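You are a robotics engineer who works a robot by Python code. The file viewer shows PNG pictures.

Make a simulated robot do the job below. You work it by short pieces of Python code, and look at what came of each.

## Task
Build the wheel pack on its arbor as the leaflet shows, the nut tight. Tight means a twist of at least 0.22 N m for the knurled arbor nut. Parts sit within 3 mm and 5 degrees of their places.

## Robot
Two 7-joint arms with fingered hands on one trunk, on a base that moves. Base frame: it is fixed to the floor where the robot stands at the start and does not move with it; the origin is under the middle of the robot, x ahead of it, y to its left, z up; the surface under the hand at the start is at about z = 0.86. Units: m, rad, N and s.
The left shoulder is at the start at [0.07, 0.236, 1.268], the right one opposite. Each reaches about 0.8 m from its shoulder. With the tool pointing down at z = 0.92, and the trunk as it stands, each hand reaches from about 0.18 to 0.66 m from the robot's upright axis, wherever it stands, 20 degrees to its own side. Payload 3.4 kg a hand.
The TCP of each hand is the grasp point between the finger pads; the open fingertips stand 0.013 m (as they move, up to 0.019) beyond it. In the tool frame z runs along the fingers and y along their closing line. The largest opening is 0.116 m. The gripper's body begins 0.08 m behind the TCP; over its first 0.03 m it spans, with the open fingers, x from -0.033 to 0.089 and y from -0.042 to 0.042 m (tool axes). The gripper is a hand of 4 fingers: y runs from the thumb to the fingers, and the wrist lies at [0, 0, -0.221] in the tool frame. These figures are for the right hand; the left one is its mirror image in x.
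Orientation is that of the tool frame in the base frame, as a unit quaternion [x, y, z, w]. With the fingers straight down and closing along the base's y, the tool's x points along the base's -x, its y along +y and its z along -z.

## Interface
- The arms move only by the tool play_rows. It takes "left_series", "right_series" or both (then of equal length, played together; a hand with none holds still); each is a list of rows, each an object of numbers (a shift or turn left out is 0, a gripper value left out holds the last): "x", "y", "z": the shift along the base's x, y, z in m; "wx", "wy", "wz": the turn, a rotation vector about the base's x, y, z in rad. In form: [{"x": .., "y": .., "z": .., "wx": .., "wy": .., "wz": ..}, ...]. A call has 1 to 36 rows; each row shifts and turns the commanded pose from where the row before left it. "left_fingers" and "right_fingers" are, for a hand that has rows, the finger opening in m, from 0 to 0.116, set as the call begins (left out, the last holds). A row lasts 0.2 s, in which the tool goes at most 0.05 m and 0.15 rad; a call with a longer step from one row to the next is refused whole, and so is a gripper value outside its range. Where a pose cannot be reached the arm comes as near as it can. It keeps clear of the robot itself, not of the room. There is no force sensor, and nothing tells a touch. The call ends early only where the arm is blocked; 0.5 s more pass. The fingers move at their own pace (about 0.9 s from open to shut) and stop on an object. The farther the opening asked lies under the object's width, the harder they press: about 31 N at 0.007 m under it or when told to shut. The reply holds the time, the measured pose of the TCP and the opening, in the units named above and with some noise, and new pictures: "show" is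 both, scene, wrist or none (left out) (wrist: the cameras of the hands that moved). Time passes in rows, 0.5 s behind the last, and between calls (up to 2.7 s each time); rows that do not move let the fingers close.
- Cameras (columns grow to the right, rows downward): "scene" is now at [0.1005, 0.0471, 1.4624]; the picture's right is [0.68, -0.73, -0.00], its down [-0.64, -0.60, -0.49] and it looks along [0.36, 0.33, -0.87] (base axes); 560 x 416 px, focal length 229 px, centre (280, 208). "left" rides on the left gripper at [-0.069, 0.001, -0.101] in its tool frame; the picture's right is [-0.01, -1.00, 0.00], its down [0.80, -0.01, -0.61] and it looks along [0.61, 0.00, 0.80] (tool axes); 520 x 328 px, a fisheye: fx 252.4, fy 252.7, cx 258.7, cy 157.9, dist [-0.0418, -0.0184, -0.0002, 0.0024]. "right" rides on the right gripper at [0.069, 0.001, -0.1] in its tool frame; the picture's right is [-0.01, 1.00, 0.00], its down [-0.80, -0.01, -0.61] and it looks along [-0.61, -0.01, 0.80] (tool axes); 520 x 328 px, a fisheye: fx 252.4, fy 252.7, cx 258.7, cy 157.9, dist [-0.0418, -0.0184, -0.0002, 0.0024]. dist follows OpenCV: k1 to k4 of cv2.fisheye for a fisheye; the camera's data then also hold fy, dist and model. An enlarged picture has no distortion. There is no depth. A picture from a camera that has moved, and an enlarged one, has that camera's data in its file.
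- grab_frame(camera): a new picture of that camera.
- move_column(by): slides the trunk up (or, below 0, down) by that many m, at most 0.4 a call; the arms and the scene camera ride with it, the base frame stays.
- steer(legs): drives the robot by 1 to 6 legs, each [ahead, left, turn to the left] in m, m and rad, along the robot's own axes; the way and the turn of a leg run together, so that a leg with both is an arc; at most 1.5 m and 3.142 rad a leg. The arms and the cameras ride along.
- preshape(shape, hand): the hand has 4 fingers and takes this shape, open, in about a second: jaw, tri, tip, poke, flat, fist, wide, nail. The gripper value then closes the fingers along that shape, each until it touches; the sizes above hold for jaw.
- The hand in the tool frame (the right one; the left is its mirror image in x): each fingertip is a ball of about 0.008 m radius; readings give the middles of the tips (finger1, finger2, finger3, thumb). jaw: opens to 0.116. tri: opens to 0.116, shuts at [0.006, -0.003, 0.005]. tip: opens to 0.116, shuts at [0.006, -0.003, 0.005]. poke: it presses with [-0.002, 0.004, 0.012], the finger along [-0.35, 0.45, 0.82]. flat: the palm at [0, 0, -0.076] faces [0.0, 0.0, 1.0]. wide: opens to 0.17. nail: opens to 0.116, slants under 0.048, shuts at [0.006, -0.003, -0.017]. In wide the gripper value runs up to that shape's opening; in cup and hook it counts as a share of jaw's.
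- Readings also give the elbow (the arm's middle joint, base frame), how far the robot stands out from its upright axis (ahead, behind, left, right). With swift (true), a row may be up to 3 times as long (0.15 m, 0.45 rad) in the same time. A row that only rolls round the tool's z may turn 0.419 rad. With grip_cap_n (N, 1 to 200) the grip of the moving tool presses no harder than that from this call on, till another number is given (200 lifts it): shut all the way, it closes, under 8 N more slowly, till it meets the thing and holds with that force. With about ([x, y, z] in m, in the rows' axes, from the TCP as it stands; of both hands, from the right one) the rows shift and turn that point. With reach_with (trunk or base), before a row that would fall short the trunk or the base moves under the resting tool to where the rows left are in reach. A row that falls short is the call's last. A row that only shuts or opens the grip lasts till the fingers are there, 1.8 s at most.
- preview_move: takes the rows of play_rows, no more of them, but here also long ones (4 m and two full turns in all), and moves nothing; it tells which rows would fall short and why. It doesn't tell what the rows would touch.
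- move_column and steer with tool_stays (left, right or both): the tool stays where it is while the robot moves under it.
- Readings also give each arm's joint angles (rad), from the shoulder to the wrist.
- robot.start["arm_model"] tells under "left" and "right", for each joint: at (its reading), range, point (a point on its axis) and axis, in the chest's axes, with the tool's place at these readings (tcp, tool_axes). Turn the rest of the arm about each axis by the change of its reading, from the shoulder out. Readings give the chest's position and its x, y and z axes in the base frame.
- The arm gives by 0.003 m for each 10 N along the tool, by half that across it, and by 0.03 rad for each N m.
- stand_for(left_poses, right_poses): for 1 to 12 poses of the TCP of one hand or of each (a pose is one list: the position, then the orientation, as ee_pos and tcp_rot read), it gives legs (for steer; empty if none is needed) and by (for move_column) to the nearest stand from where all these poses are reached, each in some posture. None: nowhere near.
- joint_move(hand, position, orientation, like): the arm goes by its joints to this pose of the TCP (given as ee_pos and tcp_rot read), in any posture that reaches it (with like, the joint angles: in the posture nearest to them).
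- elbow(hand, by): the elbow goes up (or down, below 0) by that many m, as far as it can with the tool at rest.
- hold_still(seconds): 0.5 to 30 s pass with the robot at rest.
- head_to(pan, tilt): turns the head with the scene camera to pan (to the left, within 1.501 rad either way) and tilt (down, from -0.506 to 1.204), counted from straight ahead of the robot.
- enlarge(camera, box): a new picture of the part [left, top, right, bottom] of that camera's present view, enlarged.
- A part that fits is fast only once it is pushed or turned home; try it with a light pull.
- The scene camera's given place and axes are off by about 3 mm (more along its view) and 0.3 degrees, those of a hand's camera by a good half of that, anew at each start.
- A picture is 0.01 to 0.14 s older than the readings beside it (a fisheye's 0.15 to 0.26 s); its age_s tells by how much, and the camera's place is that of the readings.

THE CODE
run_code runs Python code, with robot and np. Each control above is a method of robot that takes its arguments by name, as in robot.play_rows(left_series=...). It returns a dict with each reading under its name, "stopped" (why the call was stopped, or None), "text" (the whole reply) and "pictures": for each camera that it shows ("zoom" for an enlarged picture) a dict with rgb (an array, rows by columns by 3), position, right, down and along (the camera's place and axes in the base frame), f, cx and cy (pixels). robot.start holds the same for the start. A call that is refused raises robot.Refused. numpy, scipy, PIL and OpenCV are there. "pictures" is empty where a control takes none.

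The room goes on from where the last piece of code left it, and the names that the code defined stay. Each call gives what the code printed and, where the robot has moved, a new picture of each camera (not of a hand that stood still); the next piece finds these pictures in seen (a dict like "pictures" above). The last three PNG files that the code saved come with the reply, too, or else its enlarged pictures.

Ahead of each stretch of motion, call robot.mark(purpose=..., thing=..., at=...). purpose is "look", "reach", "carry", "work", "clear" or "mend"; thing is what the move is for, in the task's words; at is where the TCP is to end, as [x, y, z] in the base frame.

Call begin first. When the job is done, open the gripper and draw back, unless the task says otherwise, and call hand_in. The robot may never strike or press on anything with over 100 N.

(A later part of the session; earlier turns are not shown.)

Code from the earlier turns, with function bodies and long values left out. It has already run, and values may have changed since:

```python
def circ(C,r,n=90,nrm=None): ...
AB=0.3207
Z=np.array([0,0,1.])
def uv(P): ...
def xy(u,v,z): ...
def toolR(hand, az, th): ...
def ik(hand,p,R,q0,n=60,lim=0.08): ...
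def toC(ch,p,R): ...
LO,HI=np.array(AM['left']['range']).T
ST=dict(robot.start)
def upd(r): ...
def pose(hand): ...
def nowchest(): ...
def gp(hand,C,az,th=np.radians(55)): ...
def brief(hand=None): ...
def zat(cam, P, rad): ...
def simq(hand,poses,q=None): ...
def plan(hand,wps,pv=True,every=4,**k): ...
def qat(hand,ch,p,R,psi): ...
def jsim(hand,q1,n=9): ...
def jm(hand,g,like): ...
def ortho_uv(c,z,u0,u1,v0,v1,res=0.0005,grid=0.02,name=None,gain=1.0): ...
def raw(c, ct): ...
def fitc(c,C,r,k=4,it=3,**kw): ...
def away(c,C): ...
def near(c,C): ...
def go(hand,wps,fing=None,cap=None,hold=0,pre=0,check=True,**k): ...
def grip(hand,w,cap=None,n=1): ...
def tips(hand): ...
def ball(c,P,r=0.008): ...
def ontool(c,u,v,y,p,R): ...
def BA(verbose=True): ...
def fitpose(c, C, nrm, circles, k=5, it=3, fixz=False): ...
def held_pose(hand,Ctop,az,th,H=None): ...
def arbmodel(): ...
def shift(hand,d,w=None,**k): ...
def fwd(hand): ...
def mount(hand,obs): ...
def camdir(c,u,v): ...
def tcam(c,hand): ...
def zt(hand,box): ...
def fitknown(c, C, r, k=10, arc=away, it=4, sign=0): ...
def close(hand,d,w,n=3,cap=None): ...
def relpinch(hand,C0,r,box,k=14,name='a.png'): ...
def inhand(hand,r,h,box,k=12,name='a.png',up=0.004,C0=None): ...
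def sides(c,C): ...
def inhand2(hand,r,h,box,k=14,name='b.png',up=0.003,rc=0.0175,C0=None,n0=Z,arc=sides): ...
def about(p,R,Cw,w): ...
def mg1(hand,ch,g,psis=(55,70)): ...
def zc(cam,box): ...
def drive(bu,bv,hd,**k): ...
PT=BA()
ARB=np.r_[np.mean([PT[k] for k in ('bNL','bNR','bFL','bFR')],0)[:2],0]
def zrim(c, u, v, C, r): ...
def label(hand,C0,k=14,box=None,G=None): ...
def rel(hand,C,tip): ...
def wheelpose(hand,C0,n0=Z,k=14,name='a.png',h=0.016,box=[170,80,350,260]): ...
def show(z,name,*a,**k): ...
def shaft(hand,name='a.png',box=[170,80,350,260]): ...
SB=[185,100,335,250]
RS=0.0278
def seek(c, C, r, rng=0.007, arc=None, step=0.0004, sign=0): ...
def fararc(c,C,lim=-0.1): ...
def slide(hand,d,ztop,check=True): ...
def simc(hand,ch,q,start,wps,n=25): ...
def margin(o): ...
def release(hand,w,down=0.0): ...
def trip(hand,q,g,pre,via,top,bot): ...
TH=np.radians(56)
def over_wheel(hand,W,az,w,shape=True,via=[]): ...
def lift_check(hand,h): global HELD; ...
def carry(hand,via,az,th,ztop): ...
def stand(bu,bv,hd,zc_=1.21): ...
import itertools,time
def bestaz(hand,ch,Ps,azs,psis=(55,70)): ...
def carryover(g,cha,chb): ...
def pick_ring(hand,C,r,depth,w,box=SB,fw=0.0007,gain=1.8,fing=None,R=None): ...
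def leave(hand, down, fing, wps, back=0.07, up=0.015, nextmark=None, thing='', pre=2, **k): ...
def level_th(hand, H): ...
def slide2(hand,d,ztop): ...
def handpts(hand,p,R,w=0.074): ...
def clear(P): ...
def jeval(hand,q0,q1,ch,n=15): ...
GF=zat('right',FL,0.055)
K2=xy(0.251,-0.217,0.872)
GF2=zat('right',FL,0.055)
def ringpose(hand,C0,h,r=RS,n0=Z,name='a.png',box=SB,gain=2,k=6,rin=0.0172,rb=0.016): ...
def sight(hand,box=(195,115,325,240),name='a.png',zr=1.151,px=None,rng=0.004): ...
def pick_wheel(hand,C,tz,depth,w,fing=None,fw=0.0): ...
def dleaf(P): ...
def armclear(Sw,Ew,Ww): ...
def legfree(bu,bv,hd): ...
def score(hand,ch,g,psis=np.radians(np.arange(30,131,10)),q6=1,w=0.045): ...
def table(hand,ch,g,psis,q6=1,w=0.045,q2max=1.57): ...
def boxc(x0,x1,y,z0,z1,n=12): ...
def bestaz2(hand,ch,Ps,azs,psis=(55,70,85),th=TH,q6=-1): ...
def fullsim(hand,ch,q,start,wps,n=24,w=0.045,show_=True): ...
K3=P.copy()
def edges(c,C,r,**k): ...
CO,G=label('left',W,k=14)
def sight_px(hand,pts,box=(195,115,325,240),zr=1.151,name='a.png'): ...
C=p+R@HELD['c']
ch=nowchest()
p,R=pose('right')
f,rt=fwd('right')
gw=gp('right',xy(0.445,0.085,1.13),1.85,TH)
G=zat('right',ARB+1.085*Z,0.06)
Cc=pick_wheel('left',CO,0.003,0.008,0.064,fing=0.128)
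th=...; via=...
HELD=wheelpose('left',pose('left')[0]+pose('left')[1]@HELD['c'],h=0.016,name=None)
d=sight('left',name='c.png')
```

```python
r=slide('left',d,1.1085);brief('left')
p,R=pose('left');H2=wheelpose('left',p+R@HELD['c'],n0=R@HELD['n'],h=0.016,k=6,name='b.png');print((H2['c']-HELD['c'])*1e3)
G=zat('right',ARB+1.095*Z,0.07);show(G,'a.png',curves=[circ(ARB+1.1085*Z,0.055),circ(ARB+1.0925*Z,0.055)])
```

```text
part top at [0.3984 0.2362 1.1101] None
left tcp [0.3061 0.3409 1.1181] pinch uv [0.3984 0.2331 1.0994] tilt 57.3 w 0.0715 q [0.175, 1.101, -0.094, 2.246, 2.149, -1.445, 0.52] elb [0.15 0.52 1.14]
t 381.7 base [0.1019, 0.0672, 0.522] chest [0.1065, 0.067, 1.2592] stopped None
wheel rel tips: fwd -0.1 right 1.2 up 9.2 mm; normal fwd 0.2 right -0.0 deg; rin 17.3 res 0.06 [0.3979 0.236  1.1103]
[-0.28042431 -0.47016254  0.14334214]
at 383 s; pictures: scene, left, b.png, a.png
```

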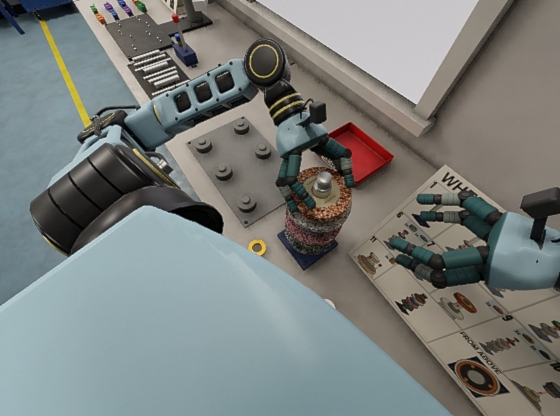

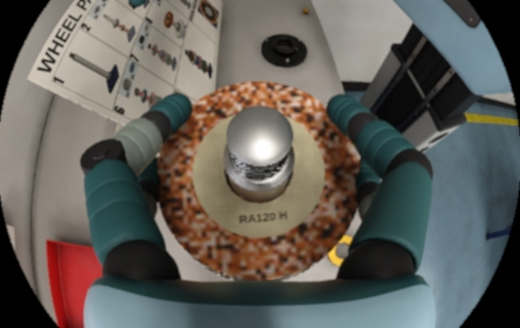

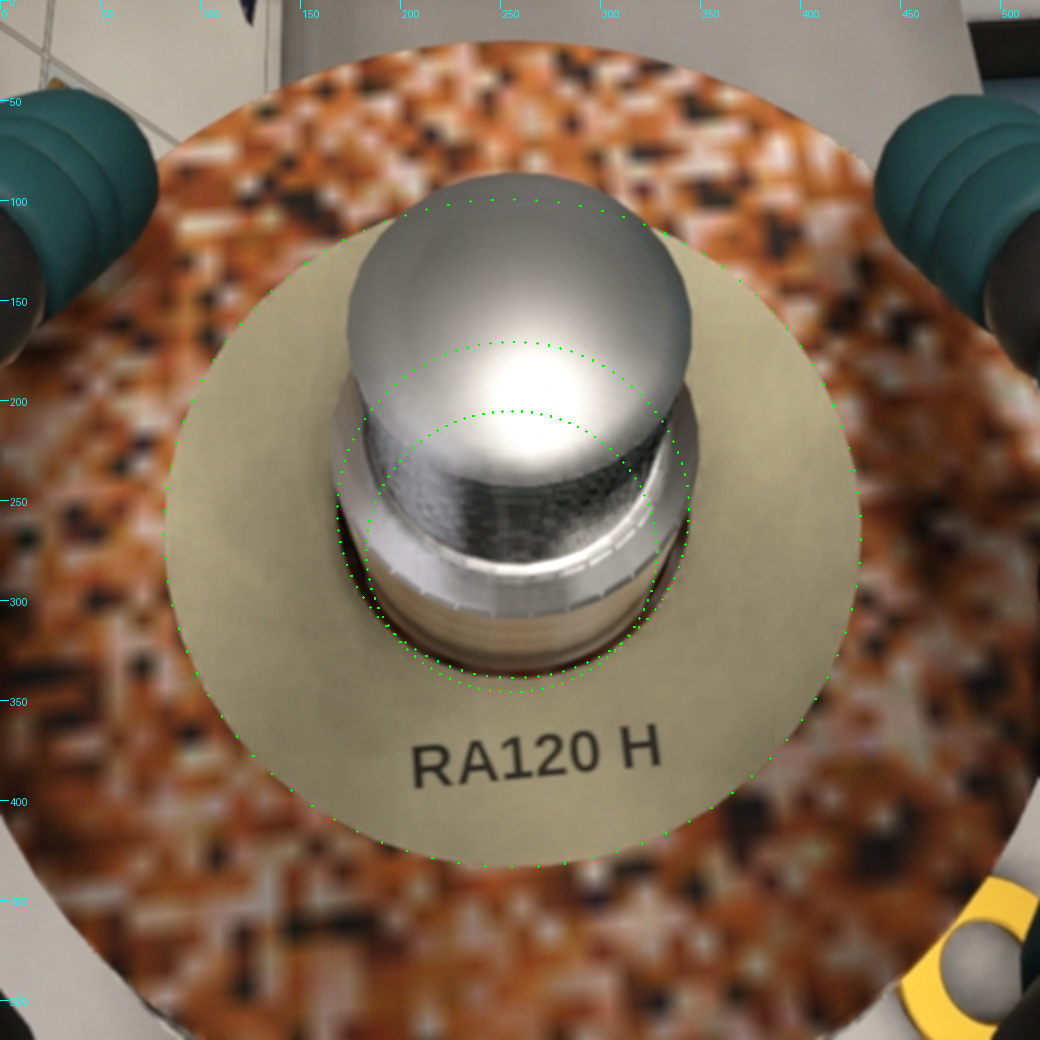

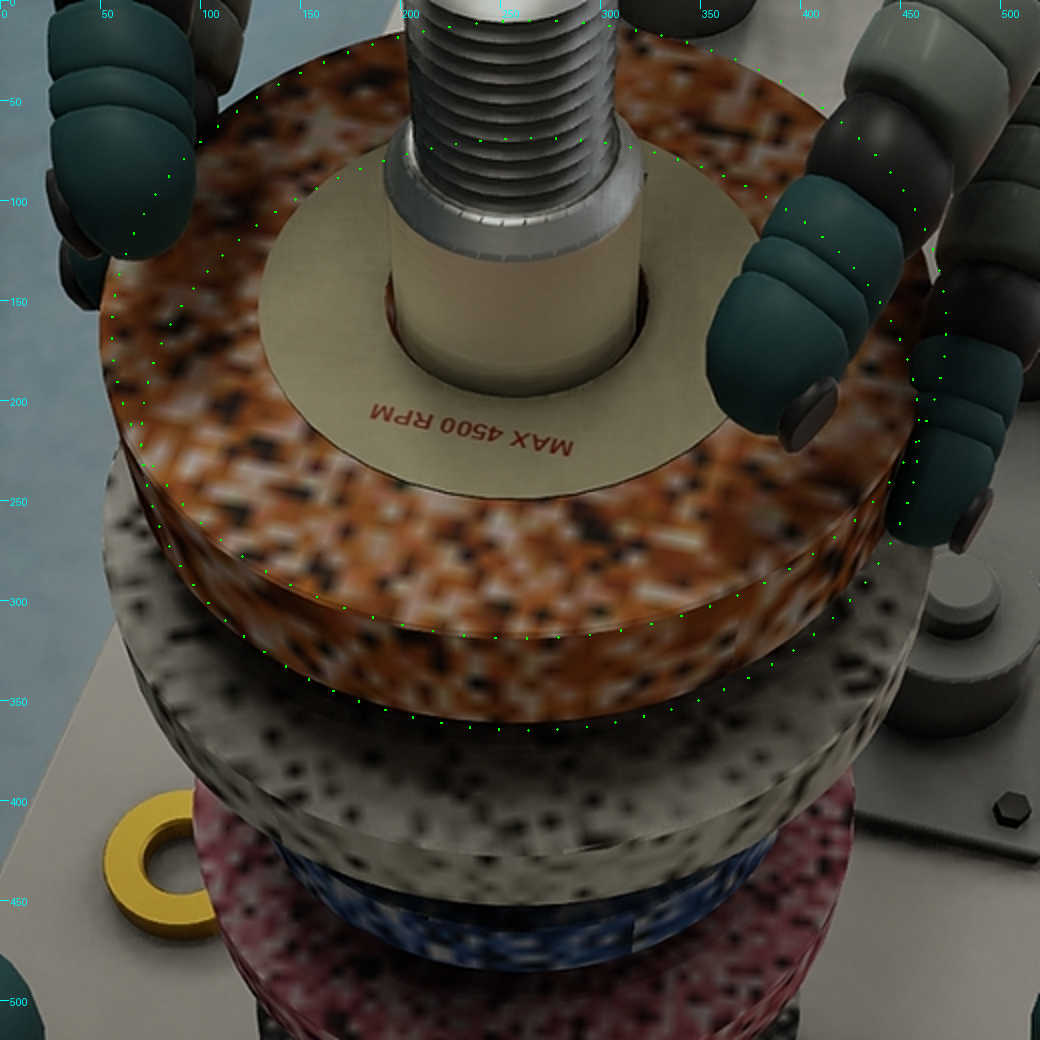

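```python
T4=np.array([0,0,0.005])
def vp(hand,P,az,T=T4,th=0.0):
    R=toolR(hand,AB+az,th);return np.asarray(P,float)-R@T,R
ch=nowchest();chH=(ch[0]+0.165*Z,ch[1]);print(ST['trunk travel left (down, up)'])
FLc=xy(0.321,-0.086,0.876);NUT=PT['nut'].copy();WS=PT['washer'].copy();K1=PT['cap1'].copy()
def pr(hand,ch,name,P,az,q6,psis=(50,70,90,110,130)):
    t=table(hand,ch,vp(hand,P,az),list(psis),q6=q6,q2max=2.7)
    print(name,'az',round(az,2))
    if t is None: print('   none');return
    for i in np.argsort(t[3]):
        if t[1][i]>-0.05: print('   psi',int(round(t[3][i])),t[0][i].round(2),'m %.2f c %.3f'%(t[1][i],t[2][i]),uv(t[4][i]).round(2))
pr('right',chH,'flange',FLc,1.0,1);pr('right',chH,'arbor hi',ARB+1.18*Z,2.57,1);pr('right',chH,'arbor lo',ARB+1.125*Z,2.57,1);pr('right',chH,'nut',NUT-0.01*Z,1.0,1);pr('right',chH,'cap2',K2,1.0,1);pr('right',chH,'cap3',K3,0.4,1,(90,110,130,150))
pr('left',chH,'washer',WS,-1.6,-1);pr('left',chH,'arbor hi',ARB+1.165*Z,-1.6,-1);pr('left',chH,'cap1',K1,-1.6,-1)
```

```text
[-0.767, 0.173]
flange az 1.0
   psi 50 [ 0.23  0.86 -1.47  2.06 -2.83  1.23 -0.98] m 0.04 c 0.087 [ 0.32 -0.36  1.23]
   psi 70 [ 0.68  0.81 -1.98  2.06 -2.73  1.13 -0.69] m 0.13 c 0.087 [ 0.39 -0.34  1.26]
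   psi 90 [ 1.03  0.63 -2.36  2.06 -2.67  1.01 -0.4 ] m 0.19 c 0.087 [ 0.45 -0.29  1.29]
arbor hi az 2.57
   psi 50 [ 1.03 -0.27 -1.23  1.54 -2.16  1.98 -2.35] m 0.03 c 0.162 [ 0.44 -0.05  1.3 ]
   psi 70 [ 1.29 -0.2  -1.41  1.54 -1.86  1.77 -2.25] m 0.20 c 0.173 [ 0.47 -0.06  1.35]
   psi 90 [ 1.54 -0.19 -1.6   1.54 -1.6   1.54 -2.21] m 0.21 c 0.177 [ 0.48 -0.06  1.42]
   psi 110 [ 1.8  -0.22 -1.79  1.54 -1.33  1.31 -2.24] m 0.18 c 0.177 [ 0.47 -0.05  1.48]
   psi 130 [ 2.05 -0.3  -1.97  1.54 -1.04  1.1  -2.33] m 0.10 c 0.177 [ 0.44 -0.04  1.53]
arbor lo az 2.57
   psi 50 [ 0.95 -0.23 -1.32  1.51 -2.23  1.87 -2.39] m 0.14 c 0.117 [ 0.43 -0.06  1.28]
   psi 70 [ 1.2  -0.19 -1.51  1.51 -1.94  1.67 -2.28] m 0.21 c 0.122 [ 0.46 -0.06  1.33]
   psi 90 [ 1.46 -0.2  -1.71  1.51 -1.68  1.45 -2.22] m 0.20 c 0.122 [ 0.47 -0.06  1.39]
   psi 110 [ 1.71 -0.26 -1.9   1.51 -1.41  1.22 -2.23] m 0.15 c 0.122 [ 0.47 -0.04  1.45]
   psi 130 [ 1.95 -0.36 -2.07  1.51 -1.11  1.01 -2.31] m 0.05 c 0.122 [ 0.44 -0.03  1.5 ]
nut az 1.0
   psi 50 [ 0.6   0.28 -1.77  1.72 -2.6   1.36 -0.71] m 0.26 c 0.088 [ 0.39 -0.21  1.2 ]
   psi 70 [ 0.86  0.19 -2.05  1.72 -2.42  1.21 -0.5 ] m 0.44 c 0.088 [ 0.44 -0.18  1.24]
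   psi 90 [ 1.09  0.03 -2.29  1.72 -2.26  1.02 -0.3 ] m 0.28 c 0.088 [ 0.46 -0.13  1.28]
   psi 110 [ 1.28 -0.17 -2.49  1.72 -2.13  0.82 -0.12] m 0.08 c 0.088 [ 0.47 -0.08  1.33]
cap2 az 1.0
cap3 az 0.4
   none
washer az -1.6
   psi 50 [-0.46  0.76 -0.55  2.02  0.31 -1.21  0.53] m 0.49 c 0.059 [0.04 0.43 1.23]
   psi 50 [ 2.68  2.38  2.59  2.02  0.31 -1.21  0.53] m -0.02 c 0.059 [0.04 0.43 1.23]
   psi 70 [ 3.01  2.16  2.17  2.02  0.41 -1.11  0.82] m -0.04 c 0.059 [0.09 0.48 1.25]
   psi 70 [-0.13  0.98 -0.97  2.02  0.41 -1.11  0.82] m 0.49 c 0.059 [0.09 0.48 1.25]
   psi 90 [ 0.45  1.07 -1.64  2.02  0.47 -0.99  1.11] m 0.49 c 0.059 [0.16 0.51 1.28]
   psi 110 [ 0.99  0.95 -2.26  2.02  0.49 -0.86  1.42] m 0.30 c 0.059 [0.24 0.51 1.31]
arbor hi az -1.6
   psi 70 [ 0.95  0.9  -1.1   2.41  1.29 -1.82  1.16] m 0.10 c 0.157 [0.26 0.5  1.32]
   psi 90 [ 1.51  0.97 -1.65  2.41  1.46 -1.51  1.22] m 0.10 c 0.162 [0.28 0.51 1.41]
   psi 110 [ 2.04  0.86 -2.16  2.41  1.61 -1.2   1.23] m 0.10 c 0.162 [0.29 0.5  1.5 ]
   psi 110 [-1.1   2.29  0.99  2.41  1.61 -1.2   1.23] m 0.05 c 0.162 [0.29 0.5  1.5 ]
   psi 130 [ 2.38  0.63 -2.47  2.41  1.8  -0.89  1.19] m 0.09 c 0.162 [0.29 0.45 1.58]
   psi 130 [-0.76  2.52  0.67  2.41  1.8  -0.89  1.19] m 0.05 c 0.162 [0.29 0.45 1.58]
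cap1 az -1.6
   psi 50 [ 0.59  0.35 -0.88  1.    0.69 -1.26  0.24] m 0.75 c 0.037 [0.29 0.38 1.21]
   psi 70 [ 0.75  0.43 -1.25  1.    0.96 -1.14  0.36] m 0.83 c 0.051 [0.31 0.4  1.24]
   psi 90 [ 0.95  0.46 -1.63  1.    1.23 -1.    0.44] m 0.86 c 0.062 [0.33 0.41 1.27]
   psi 110 [ 1.13  0.41 -2.01  1.    1.52 -0.84  0.48] m 0.55 c 0.067 [0.35 0.4  1.3 ]
   psi 130 [ 1.28  0.31 -2.37  1.    1.85 -0.68  0.45] m 0.20 c 0.069 [0.38 0.39 1.33]
at 383 s; pictures: none, as the robot has not moved
```

```python
def mv(hand,ch,P,q6,psis,az=None):
    # joint margin of an upright hand at P, leaving the roll joint out
    t=table(hand,ch,vp(hand,P,1.5 if hand=='right' else -1.5),list(psis),q6=q6,q2max=1.45)
    if t is None or len(t[0])<len(psis): return -1
    return float(min(np.minimum(t[0]-LO,HI-t[0])[:,:6].min(),t[2].min()*8))
res=[]
for bu,bv,hr,zc_ in itertools.product([0.0,0.04,0.08,0.12],[0.08,0.14,0.2,0.26],[-0.15,0,0.15,0.3],[1.3,1.36,1.42]):
    c=stand(bu,bv,AB+hr,zc_)
    m=[mv('right',c,FLc,1,(60,80)),mv('right',c,NUT,1,(60,80)),mv('right',c,K2,1,(60,)),mv('right',c,ARB+1.185*Z,1,(85,105)),mv('right',c,ARB+1.125*Z,1,(80,100)),
       mv('left',c,WS,-1,(60,80)),mv('left',c,K1,-1,(60,80)),mv('left',c,ARB+1.165*Z,-1,(85,100))]
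    res.append((min(m),(bu,bv,hr,zc_),np.round(m,2)))
res.sort(key=lambda x:-x[0])
for r in res[:12]: print(round(r[0],2),r[1],r[2])
```

```text
0.34 (0.04, 0.26, -0.15, 1.42) [0.34 0.34 0.38 0.38 0.42 0.47 0.61 0.41]
0.29 (0.04, 0.2, -0.15, 1.36) [0.38 0.43 0.37 0.29 0.33 0.35 0.64 0.31]
0.29 (0.0, 0.2, 0, 1.36) [0.39 0.43 0.38 0.29 0.33 0.47 0.45 0.32]
0.29 (0.0, 0.26, -0.15, 1.36) [0.45 0.46 0.47 0.29 0.33 0.47 0.61 0.32]
0.29 (0.04, 0.2, 0, 1.36) [0.32 0.38 0.34 0.29 0.32 0.44 0.64 0.31]
0.29 (0.04, 0.26, -0.15, 1.36) [0.4  0.4  0.43 0.29 0.32 0.47 0.64 0.31]
0.28 (0.08, 0.26, -0.15, 1.36) [0.35 0.34 0.4  0.28 0.31 0.37 0.62 0.31]
0.28 (0.04, 0.26, 0, 1.36) [0.36 0.34 0.41 0.28 0.31 0.47 0.48 0.32]
0.27 (0.08, 0.26, -0.15, 1.42) [0.29 0.27 0.35 0.38 0.41 0.33 0.64 0.38]
0.26 (0.04, 0.2, 0, 1.42) [0.26 0.31 0.28 0.39 0.42 0.47 0.48 0.41]
0.26 (0.08, 0.26, 0, 1.36) [0.3  0.26 0.36 0.28 0.31 0.41 0.61 0.32]
0.25 (0.12, 0.26, -0.15, 1.36) [0.29 0.26 0.38 0.28 0.31 0.25 0.6  0.27]
at 383 s; pictures: none, as the robot has not moved
```

```python
MS=(0.04,0.25,AB-0.12);ZM=1.40
ch=nowchest();p,R=pose('left');f,rt=fwd('left');ql=np.array(ST['left_joint angles']);qr=np.array(ST['right_joint angles'])
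gW=gp('left',xy(0.42,0.39,1.12),-1.7,np.radians(62))
ql1=fullsim('left',ch,ql,(p,R),[(p-0.085*f+0.012*Z,R),gW])
def staysim(hand,q,g,seq):
    o=[]
    for a,b in zip(seq[:-1],seq[1:]):
        for t in np.linspace(0,1,12):
            k=np.array(a)+t*(np.array(b)-np.array(a));q,ok=ik(hand,*toC(stand(*k),*g),q,lim=0.03);o.append(np.r_[q,ok])
    o=np.array(o);print(hand,'stay',margin(o)[:3],'min|q6| %.2f'%abs(o[:,5]).min(),q.round(2));return q
now=(0.118,0.0316,0.522,1.259)
for seq in ([now,now[:3]+(ZM,),MS+(ZM,)],[now,MS+(1.259,),MS+(ZM,)]):
    ql2=staysim('left',ql1,gW,seq);qr2=staysim('right',qr,pose('right'),seq)
cM=stand(*MS,ZM)
for az,azp in ((1.0,2.57),(2.09,1.57),(1.0,0.48),(0.05,1.57)):
    print('flange',az,azp);g=vp('right',FLc,az)
    q1=fullsim('right',cM,qr2,pose('right'),[vp('right',FLc+0.08*Z,az),g])
    top=vp('right',ARB+1.178*Z,azp)
    q2=fullsim('right',cM,q1,g,[vp('right',FLc+0.05*Z,az),vp('right',xy(0.38,0.09,1.17),azp-0.25*(azp-az)),top])
```

```text
marg/ok/q2max (0.11, True, 1.17) min|q6| 1.46 clear 0.123 at 0 elbow v 0.52 [ 0.31  1.14 -0.04  1.67  2.32 -1.9   0.19]
left stay (0.11, True, 1.12) min|q6| 1.28 [-0.17  0.99 -0.03  1.99  2.   -1.28  0.21]
right stay (0.03, True, 1.03) min|q6| 0.82 [ 0.71  0.79 -0.77  1.6  -1.17  1.52 -2.97]
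left stay (0.11, True, 1.17) min|q6| 1.28 [-0.17  0.99 -0.03  1.99  2.   -1.28  0.21]
right stay (0.03, True, 1.02) min|q6| 1.02 [ 0.71  0.79 -0.77  1.6  -1.18  1.52 -2.97]
flange 1.0 2.57
  marg/ok/q2max (0.05, True, 1.29) min|q6| 1.08 clear 0.087 at 23 elbow v -0.25 [ 0.29  1.1  -1.08  1.85 -2.3   1.08 -1.89]
  marg/ok/q2max (0.03, True, 1.2) min|q6| 1.10 clear 0.087 at 0 elbow v -0.25 [ 1.16  0.16 -1.2   1.85 -1.9   1.95 -2.71]
flange 2.09 1.57
  marg/ok/q2max (0.03, False, 1.23) min|q6| 0.74 clear 0.087 at 23 elbow v -0.26 [ 1.28  1.04 -2.28  1.85 -2.13  0.74 -2.66]
  marg/ok/q2max (0.24, True, 1.17) min|q6| 0.76 clear 0.087 at 0 elbow v -0.25 [ 1.76  0.23 -1.73  1.85 -1.42  1.41 -1.67]
flange 1.0 0.48
  marg/ok/q2max (0.05, True, 1.29) min|q6| 1.08 clear 0.087 at 23 elbow v -0.25 [ 0.29  1.1  -1.08  1.85 -2.3   1.08 -1.89]
  marg/ok/q2max (0.03, True, 1.19) min|q6| 1.10 clear 0.087 at 0 elbow v -0.24 [ 1.14  0.15 -1.18  1.85 -1.92  1.97 -0.63]
flange 0.05 1.57
  marg/ok/q2max (0.06, True, 1.35) min|q6| 0.98 clear 0.091 at 23 elbow v -0.26 [ 0.25  1.09 -1.03  1.85 -2.31  1.09 -0.96]
  marg/ok/q2max (0.03, True, 1.19) min|q6| 1.11 clear 0.096 at 0 elbow v -0.24 [ 1.16  0.16 -1.2   1.85 -1.9   1.95 -1.71]
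at 383 s; pictures: none, as the robot has not moved
```

```python
seq1=[now,now[:3]+(ZM,)];seq2=[now[:3]+(ZM,),MS+(ZM,)]
qr2=staysim('right',qr,pose('right'),seq1);cH=stand(*now[:3],ZM)
for az in (1.0,0.05):
  for dz in (0.12,0.18):
    hv=vp('right',FLc+dz*Z,az);print(az,dz)
    q1=fullsim('right',cH,qr2,pose('right'),[hv]);q2=staysim('right',q1,hv,seq2)
    g=vp('right',FLc,az);q3=fullsim('right',cM,q2,hv,[g]);azp=az+1.55
    top=vp('right',ARB+1.178*Z,azp)
    q4=fullsim('right',cM,q3,g,[vp('right',FLc+0.05*Z,az),vp('right',xy(0.38,0.09,1.17),azp-0.25*(azp-az)),top])
```

```text
right stay (0.18, True, 1.01) min|q6| 0.82 [ 0.67  0.99 -1.07  2.23 -1.48  0.82 -2.36]
1.0 0.12
  marg/ok/q2max (0.03, False, 1.15) min|q6| 0.81 clear 0.109 at 0 elbow v -0.40 [ 0.13  0.92 -1.16  2.48 -2.68  1.65 -1.04]
right stay (0.03, False, 1.36) min|q6| 1.27 [ 0.28  1.33 -0.85  2.2  -2.11  1.29 -1.85]
  marg/ok/q2max (0.32, True, 1.32) min|q6| 1.11 clear 0.087 at 23 elbow v -0.26 [ 0.21  1.07 -0.97  1.85 -2.32  1.11 -1.93]
  marg/ok/q2max (0.03, True, 1.18) min|q6| 1.13 clear 0.087 at 0 elbow v -0.24 [ 1.16  0.16 -1.2   1.85 -1.9   1.95 -2.69]
1.0 0.18
  marg/ok/q2max (0.03, False, 1.14) min|q6| 0.82 clear 0.109 at 0 elbow v -0.40 [ 0.51  0.83 -1.31  2.48 -2.36  1.8  -0.87]
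right stay (0.03, False, 1.49) min|q6| 1.33 [ 0.53  1.46 -0.95  2.32 -1.93  1.34 -1.82]
  marg/ok/q2max (0.2, True, 1.45) min|q6| 1.06 clear 0.087 at 23 elbow v -0.27 [ 0.35  1.11 -1.15  1.85 -2.29  1.06 -1.88]
  marg/ok/q2max (0.04, True, 1.21) min|q6| 1.08 clear 0.087 at 0 elbow v -0.25 [ 1.17  0.16 -1.21  1.85 -1.9   1.95 -2.69]
0.05 0.12
  marg/ok/q2max (0.03, False, 1.17) min|q6| 0.75 clear 0.109 at 0 elbow v -0.41 [-0.08  0.85 -0.97  2.48 -2.76  1.71 -0.21]
right stay (0.03, False, 1.32) min|q6| 1.32 [ 0.11  1.28 -0.65  2.2  -2.14  1.34 -0.93]
  marg/ok/q2max (0.32, True, 1.27) min|q6| 1.17 clear 0.091 at 23 elbow v -0.25 [ 0.07  1.02 -0.8   1.85 -2.37  1.17 -1.04]
  marg/ok/q2max (0.03, True, 1.12) min|q6| 1.19 clear 0.096 at 0 elbow v -0.23 [ 1.16  0.16 -1.2   1.85 -1.9   1.95 -1.74]
0.05 0.18
  marg/ok/q2max (0.03, False, 1.16) min|q6| 0.76 clear 0.109 at 0 elbow v -0.41 [ 0.43  0.81 -1.23  2.48 -2.4   1.84  0.03]
right stay (0.03, False, 1.49) min|q6| 1.33 [ 0.51  1.45 -0.92  2.32 -1.94  1.35 -0.87]
  marg/ok/q2max (0.2, True, 1.45) min|q6| 1.07 clear 0.091 at 23 elbow v -0.27 [ 0.33  1.11 -1.13  1.85 -2.29  1.07 -0.93]
  marg/ok/q2max (0.03, True, 1.21) min|q6| 1.09 clear 0.096 at 0 elbow v -0.25 [ 1.16  0.16 -1.2   1.85 -1.9   1.95 -1.74]
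at 383 s; pictures: none, as the robot has not moved
```

```python
seq1=[now,MS+(1.259,)];cL=stand(*MS,1.259)
qr2=staysim('right',qr,pose('right'),seq1);ql2=staysim('left',ql1,gW,seq1)
for az in (1.0,0.05):
    hv=vp('right',FLc+0.06*Z,az);g=vp('right',FLc,az);print(az)
    q1=fullsim('right',cL,qr2,pose('right'),[hv,g]);azp=az+1.55
    g2=vp('right',FLc+0.02*Z,az);q2=fullsim('right',cL,q1,g,[g2],n=3,show_=False);g3=vp('right',FLc+0.161*Z,az)
    top=vp('right',ARB+1.178*Z,azp)
    q4=fullsim('right',cM,q2,g3,[vp('right',xy(0.39,0.11,1.16),azp-0.25*(azp-az)),top])
    print(table('right',cM,top,[60,70,80,90,100])[0].round(2))
```

```text
right stay (0.18, True, 1.02) min|q6| 1.02 [ 1.03  0.86 -0.81  1.69 -0.96  1.58 -2.72]
left stay (0.11, True, 1.17) min|q6| 1.34 [-0.03  1.15  0.17  2.15  2.21 -1.34  0.53]
1.0
  marg/ok/q2max (0.17, True, 1.49) min|q6| 1.26 clear 0.087 at 23 elbow v -0.27 [ 0.63  1.41 -1.17  2.25 -2.03  1.26 -1.81]
  marg/ok/q2max (0.11, True, 1.42) min|q6| 1.31 clear 0.158 at 0 elbow v -0.27 [ 1.23  0.19 -1.26  1.85 -1.84  1.89 -2.67]
[[ 1.14  0.16 -1.18  1.86 -1.92  1.97 -2.7 ]
 [ 1.28  0.21 -1.3   1.86 -1.79  1.84 -2.66]
 [ 1.43  0.24 -1.43  1.86 -1.68  1.71 -2.64]
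 [ 1.58  0.25 -1.56  1.86 -1.56  1.58 -2.63]
 [ 1.73  0.24 -1.7   1.86 -1.45  1.44 -2.64]]
0.05
  marg/ok/q2max (0.14, True, 1.55) min|q6| 1.17 clear 0.091 at 23 elbow v -0.27 [ 0.61  1.41 -1.15  2.25 -2.03  1.26 -0.86]
  marg/ok/q2max (0.1, True, 1.42) min|q6| 1.31 clear 0.162 at 12 elbow v -0.27 [ 1.22  0.18 -1.25  1.85 -1.85  1.9  -1.73]
[[ 1.14  0.16 -1.18  1.86 -1.92  1.97 -1.75]
 [ 1.28  0.21 -1.3   1.86 -1.79  1.84 -1.71]
 [ 1.43  0.24 -1.43  1.86 -1.68  1.71 -1.69]
 [ 1.58  0.25 -1.56  1.86 -1.56  1.58 -1.68]
 [ 1.73  0.24 -1.7   1.86 -1.45  1.44 -1.69]]
at 383 s; pictures: none, as the robot has not moved
```

```python
seq=[now,MS+(1.259,),MS+(ZM,)]
for P,az,th in ((xy(0.43,0.05,1.06),1.45,40),(xy(0.42,0.04,1.03),1.4,35),(xy(0.43,0.06,1.08),1.5,45)):
    mid=gp('right',P,az,np.radians(th));print(uv(P),az,th)
    q1=fullsim('right',ch,qr,pose('right'),[mid],n=8);q2=staysim('right',q1,mid,seq)
    hv=vp('right',FLc+0.06*Z,1.0);g=vp('right',FLc,1.0);q3=fullsim('right',cM,q2,mid,[hv,g])
    top=vp('right',ARB+1.178*Z,0.48)
    q4=fullsim('right',cM,q3,g,[vp('right',FLc+0.05*Z,1.0),vp('right',xy(0.38,0.08,1.17),0.62),top])
```

```text
[0.43 0.05 1.06] 1.45 40
  marg/ok/q2max (0.03, False, 1.03) min|q6| 1.00 clear 0.082 at 7 elbow v -0.38 [ 1.07  0.96 -1.14  2.48 -1.82  1.13 -1.39]
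right stay (0.03, False, 1.27) min|q6| 0.96 [ 0.81  1.11 -1.17  1.92 -1.38  0.96 -2.6 ]
  marg/ok/q2max (0.42, True, 1.28) min|q6| 0.95 clear 0.083 at 0 elbow v -0.26 [ 0.6   1.14 -1.46  1.85 -2.24  0.98 -1.8 ]
  marg/ok/q2max (0.1, True, 1.24) min|q6| 1.00 clear 0.087 at 0 elbow v -0.25 [ 1.21  0.18 -1.24  1.85 -1.86  1.91 -0.61]
[0.42 0.04 1.03] 1.4 35
  marg/ok/q2max (0.03, False, 1.04) min|q6| 1.00 clear 0.076 at 7 elbow v -0.38 [ 1.04  0.91 -1.21  2.48 -1.94  1.21 -1.3 ]
right stay (0.03, False, 1.28) min|q6| 0.92 [ 0.79  1.12 -1.23  1.94 -1.52  0.92 -2.49]
  marg/ok/q2max (0.45, True, 1.27) min|q6| 0.92 clear 0.077 at 0 elbow v -0.25 [ 0.6   1.14 -1.46  1.85 -2.24  0.98 -1.8 ]
  marg/ok/q2max (0.1, True, 1.24) min|q6| 1.00 clear 0.087 at 0 elbow v -0.25 [ 1.21  0.18 -1.24  1.85 -1.86  1.91 -0.61]
[0.43 0.06 1.08] 1.5 45
  marg/ok/q2max (0.03, False, 1.03) min|q6| 0.98 clear 0.092 at 7 elbow v -0.38 [ 1.07  0.99 -1.09  2.48 -1.74  1.05 -1.48]
right stay (0.03, False, 1.28) min|q6| 0.95 [ 0.79  1.11 -1.13  1.9  -1.26  0.99 -2.71]
  marg/ok/q2max (0.31, True, 1.3) min|q6| 0.95 clear 0.087 at 23 elbow v -0.26 [ 0.59  1.14 -1.44  1.85 -2.24  0.98 -1.8 ]
  marg/ok/q2max (0.09, True, 1.24) min|q6| 1.00 clear 0.087 at 0 elbow v -0.25 [ 1.2   0.18 -1.24  1.85 -1.86  1.91 -0.61]
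at 383 s; pictures: none, as the robot has not moved
```

```python
gW=gp('left',xy(0.41,0.385,1.12),-1.6,np.radians(58))
leave('left',0.001,0.128,[gW],thing='orange wheel',back=0.085,up=0.012)
G=zat('right',ARB+1.095*Z,0.07);show(G,'a.png',curves=[circ(ARB+1.1085*Z,0.055),circ(ARB+1.0925*Z,0.055)])
robot.mark(purpose='reach',thing='outer flange',at=vp('right',FLc,1.0)[0].tolist())
r=drive(*MS,tool_stays='both');brief()
```

```text
left tcp [0.2698 0.4886 1.137 ] pinch uv [0.4102 0.3844 1.1182] tilt 58.3 w 0.1293 q [0.047, 1.203, 0.194, 1.836, 2.309, -1.772, 0.25] elb [0.13 0.53 1.17]
t 388.9 base [0.1018, 0.0673, 0.522] chest [0.1045, 0.069, 1.261] stopped None
base uv [0.0402 0.262  0.    ] 0.191 None
left tcp [0.2694 0.4952 1.1369] pinch uv [0.4119 0.3908 1.1181] tilt 58.3 w 0.1293 q [-0.182, 1.105, 0.346, 2.304, 2.089, -1.307, 0.703] elb [0.18 0.73 1.14]
right tcp [0.3903 0.2302 1.1497] pinch uv [0.4447 0.0893 1.1311] tilt 56.2 w 0.0716 q [1.007, 0.871, -0.791, 1.726, -0.955, 1.573, -2.704] elb [ 0.23 -0.2   1.18]
t 394.3 base [-0.0444, 0.2613, 0.191] chest [-0.0388, 0.2608, 1.2598] stopped None
at 394 s; pictures: scene, right, left, a.png
```

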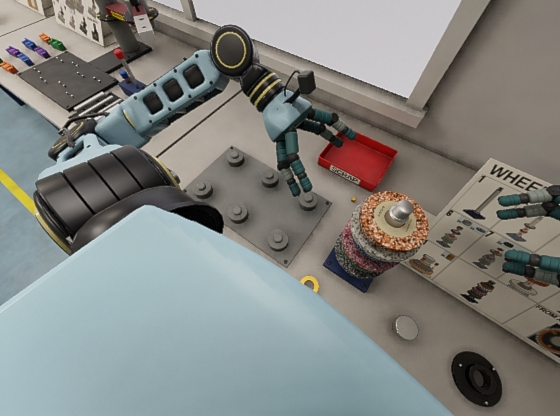

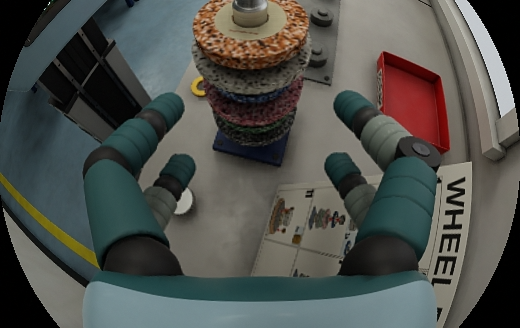

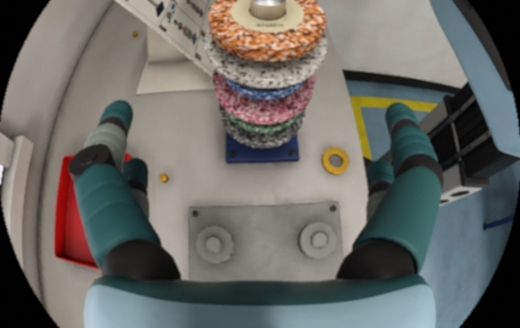

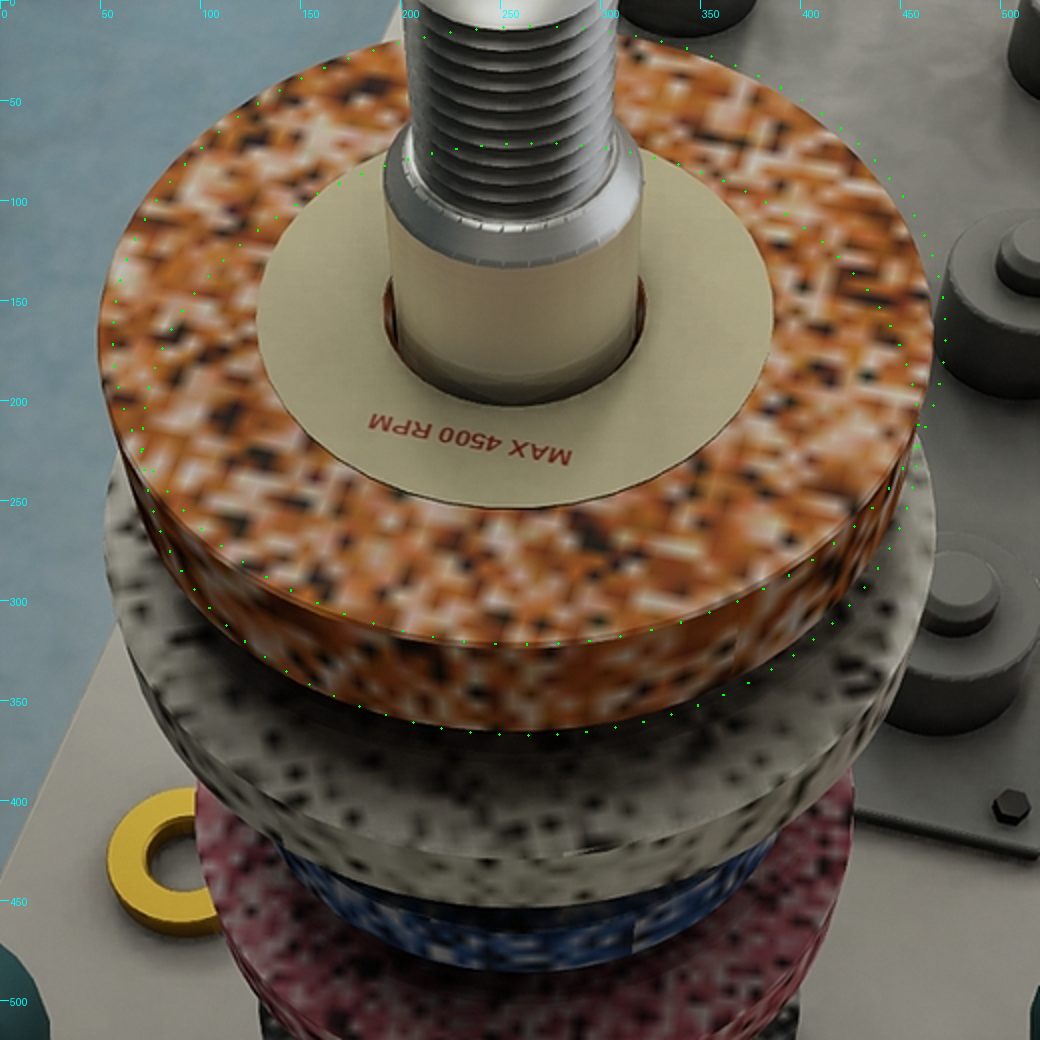

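```python
GS=zat('scene',xy(0.321,-0.086,0.872),0.055)
C0=xy(0.3215,-0.0855,0.879)
def flcurves(C,ang,rh=0.024,rd=0.045,hh=0.012,hd=0.007,rp=0.039,hp=0.008):
    cs=[circ(C,rh),circ(C,0.017),circ(C-hh*Z,rd),circ(C-(hh+hd)*Z,rd)]
    for k in range(3):
        a=AB+ang+k*2*np.pi/3;P=C+rp*np.array([np.cos(a),np.sin(a),0])-hh*Z;cs+=[circ(P+hp*Z,0.0022,10),circ(P,0.0022,10)]
    return cs
show(GS,'c.png',gain=2.2,curves=flcurves(C0,np.radians(93)))
show(GF,'a.png',gain=2.2,curves=flcurves(C0,np.radians(93)));show(GF2,'b.png',gain=2.2,curves=flcurves(C0,np.radians(93)))
```

```text
at 394 s; pictures: c.png, a.png, b.png
```

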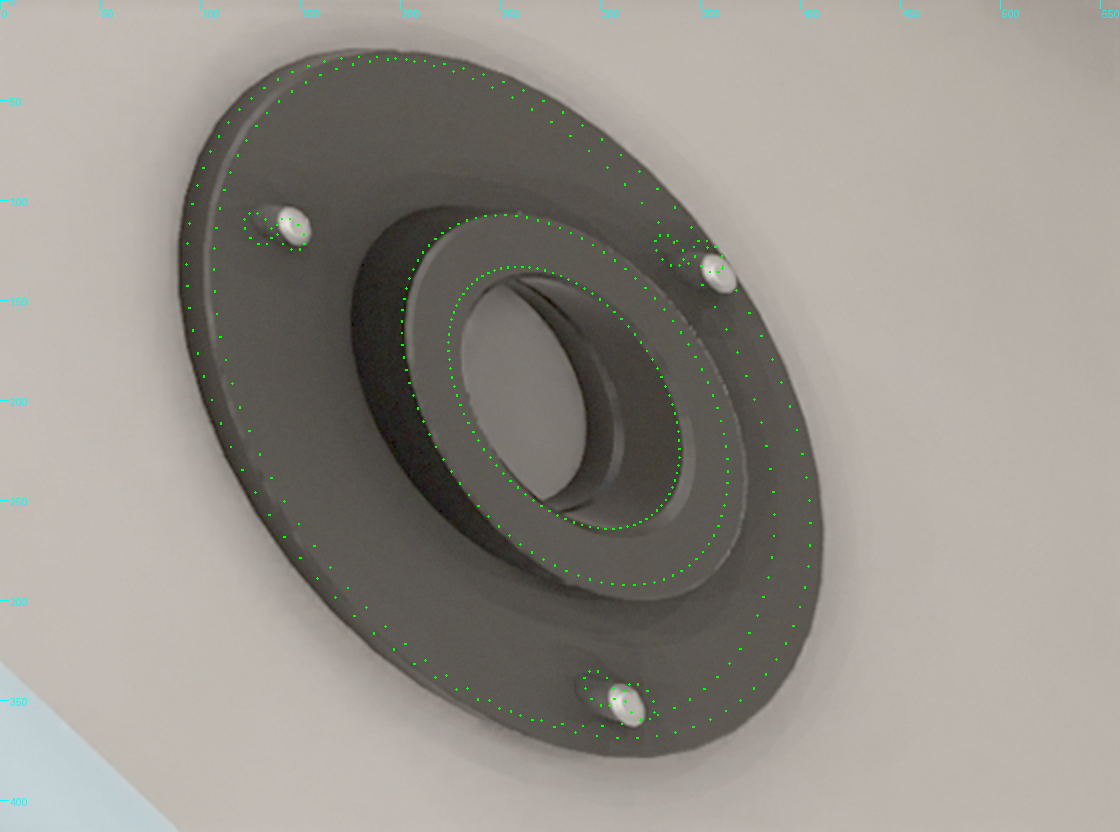

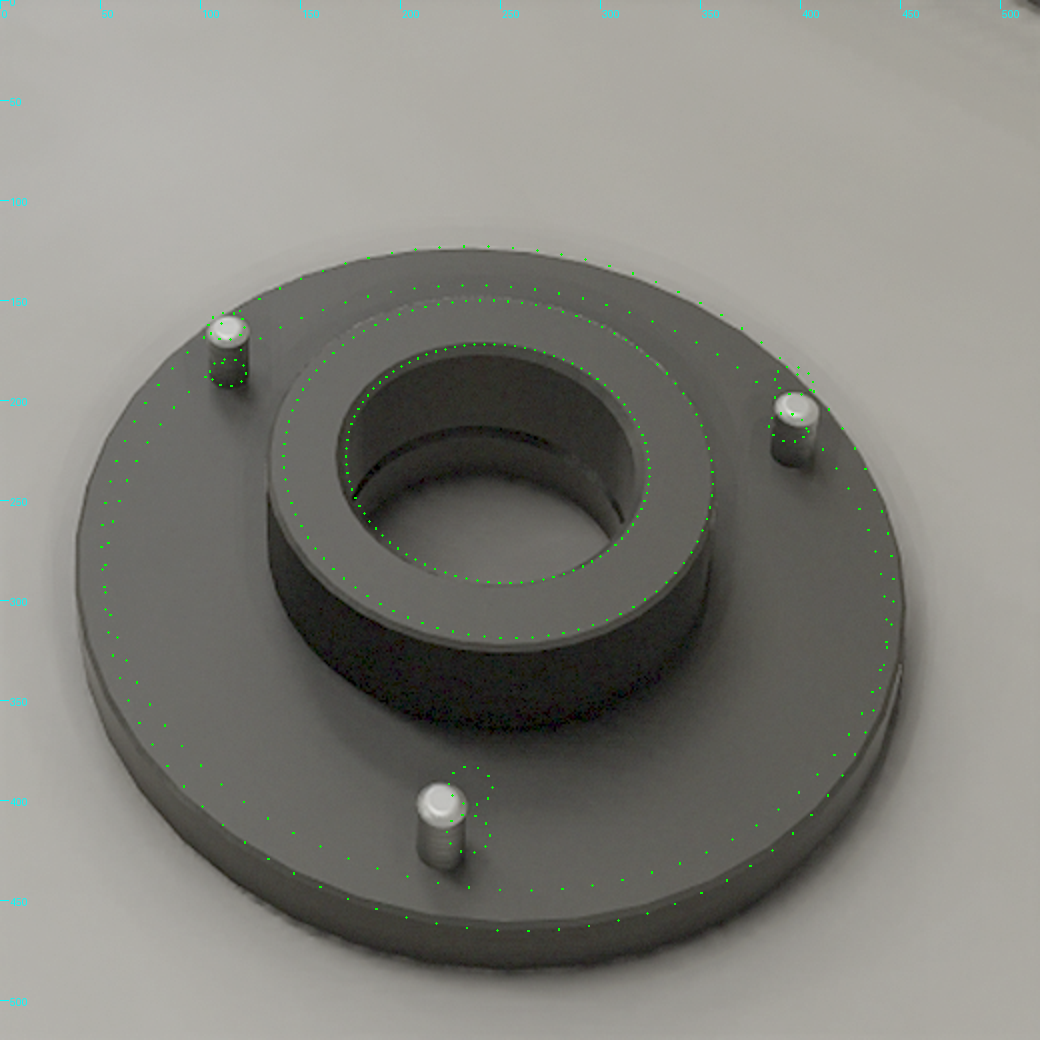

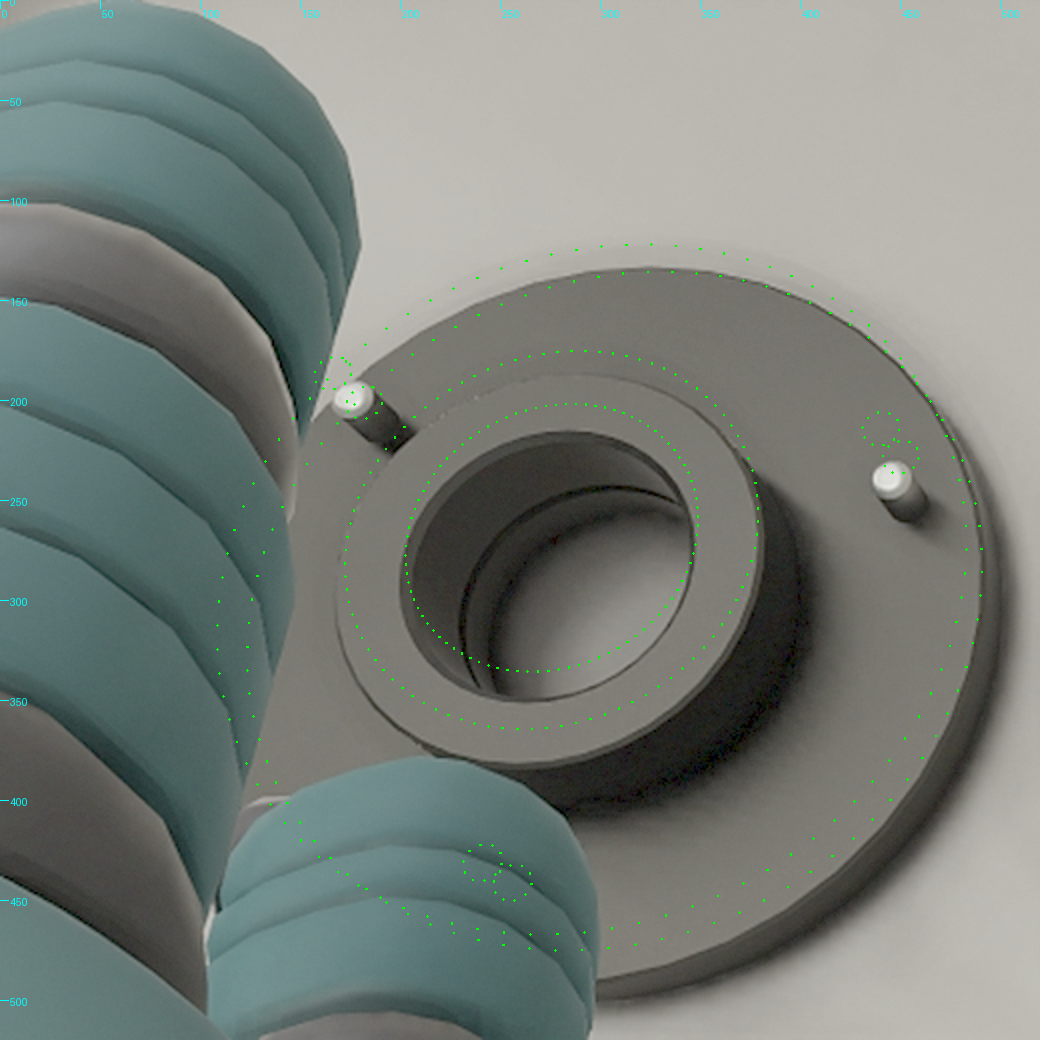

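```python
FLc=xy(0.3205,-0.086,0.880);azF=np.radians(60)
mid=gp('right',xy(0.385,0.0,1.02),1.35,np.radians(28));ch=nowchest()
q1=fullsim('right',ch,np.array(ST['right_joint angles']),pose('right'),[mid],n=8)
r=go('right',[mid],v=0.038,w=0.13,fing=0.054,vend=0.015)
if r and not r['stopped']:
    r=upd(robot.move_column(by=ZM-ST['chest position'][2],tool_stays='both'));brief()
    hv=vp('right',FLc+0.035*Z,azF)
    fullsim('right',nowchest(),np.array(ST['right_joint angles']),pose('right'),[hv])
    r=go('right',[hv],v=0.035,w=0.12);brief('right')
    G=zt('right',[170,70,350,250]);show(G,'a.png',gain=2.2,curves=flcurves(FLc,np.radians(90),rh=0.025,rd=0.0475,hh=0.0135))
```

```text
marg/ok/q2max (0.27, True, 1.38) min|q6| 1.23 clear 0.101 at 5 elbow v -0.26 [ 0.8   1.38 -0.87  2.24 -1.4   1.23 -2.29]
left tcp [0.2691 0.495  1.1365] pinch uv [0.4115 0.3907 1.1177] tilt 58.2 w 0.1293 q [-0.349, 0.953, 0.106, 2.157, 1.857, -1.206, 0.358] elb [0.15 0.71 1.24]
right tcp [0.3648 0.1368 1.0322] pinch uv [0.3862 0.0007 1.019 ] tilt 27.6 w 0.0537 q [0.579, 1.251, -1.058, 2.061, -1.665, 0.965, -2.419] elb [ 0.12 -0.24  1.32]
t 399.9 base [-0.0443, 0.2612, 0.191] chest [-0.0389, 0.2597, 1.4005] stopped None
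  marg/ok/q2max (0.44, True, 1.27) min|q6| 0.97 clear 0.095 at 20 elbow v -0.25 [ 0.46  1.22 -1.22  1.98 -2.22  1.09 -1.9 ]
right tcp [0.3335 0.021  0.9212] pinch uv [ 0.3136 -0.1016  0.916 ] tilt 0.5 w 0.0537 q [0.445, 1.23, -1.206, 1.979, -2.215, 1.075, -1.901] elb [ 0.11 -0.24  1.3 ]
t 401.7 base [-0.0443, 0.2612, 0.191] chest [-0.0389, 0.2596, 1.4006] stopped None
at 402 s; pictures: scene, right, a.png
```

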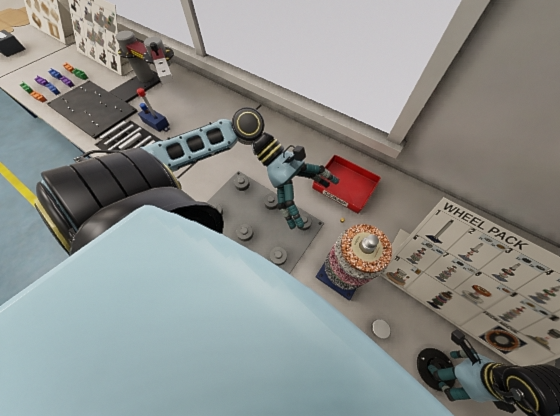

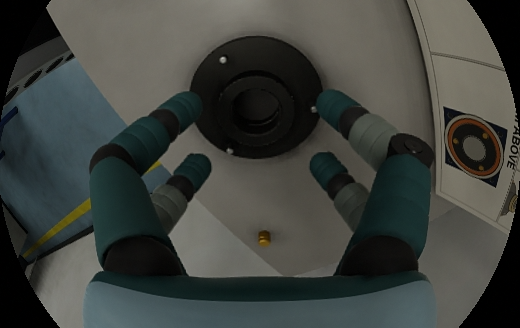

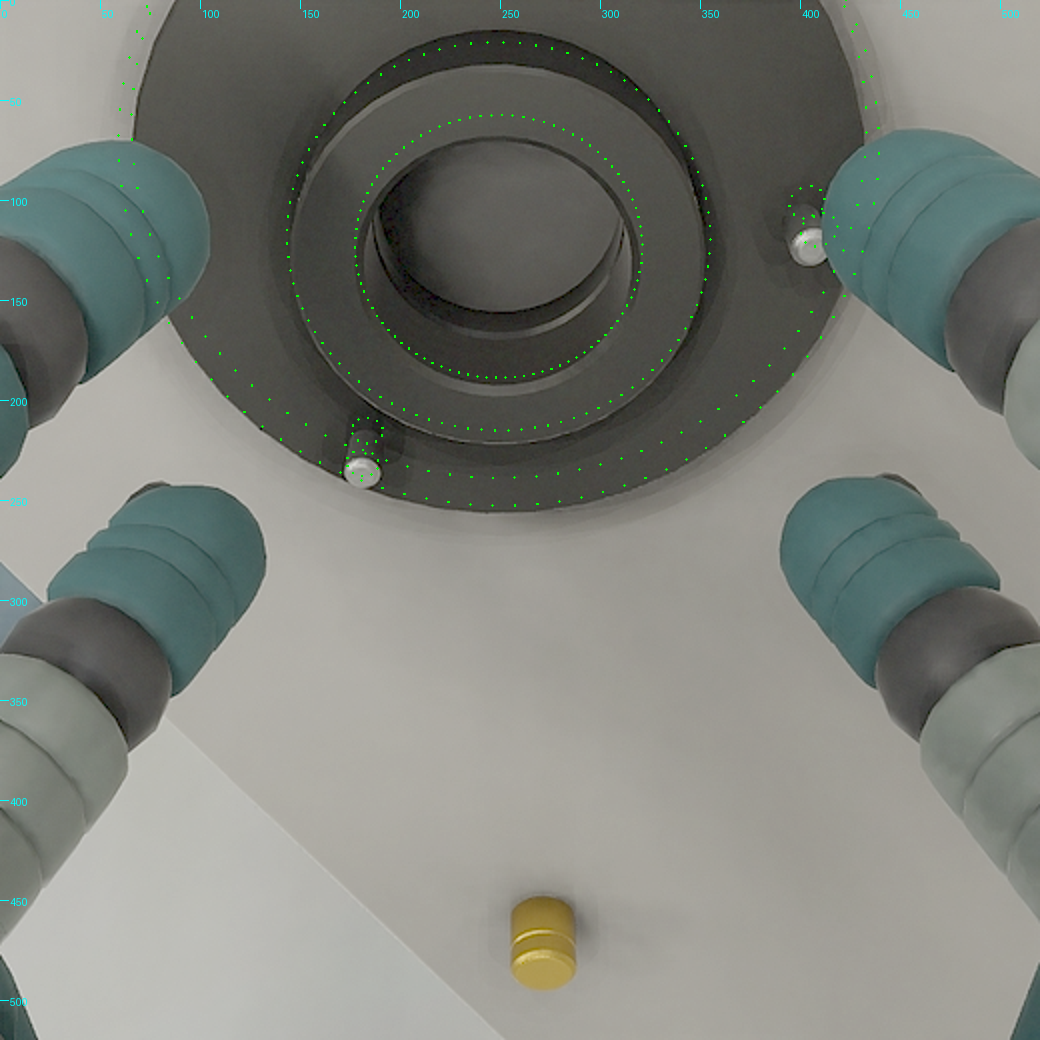

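```python
G=zt('right',[180,25,335,170]);GFv=G;show(G,'a.png',gain=2.2)
GKv=zat('right',xy(0.249,-0.219,0.868),0.014);show(GKv,'b.png',gain=1.5)
```

```text
at 402 s; pictures: a.png, b.png
```

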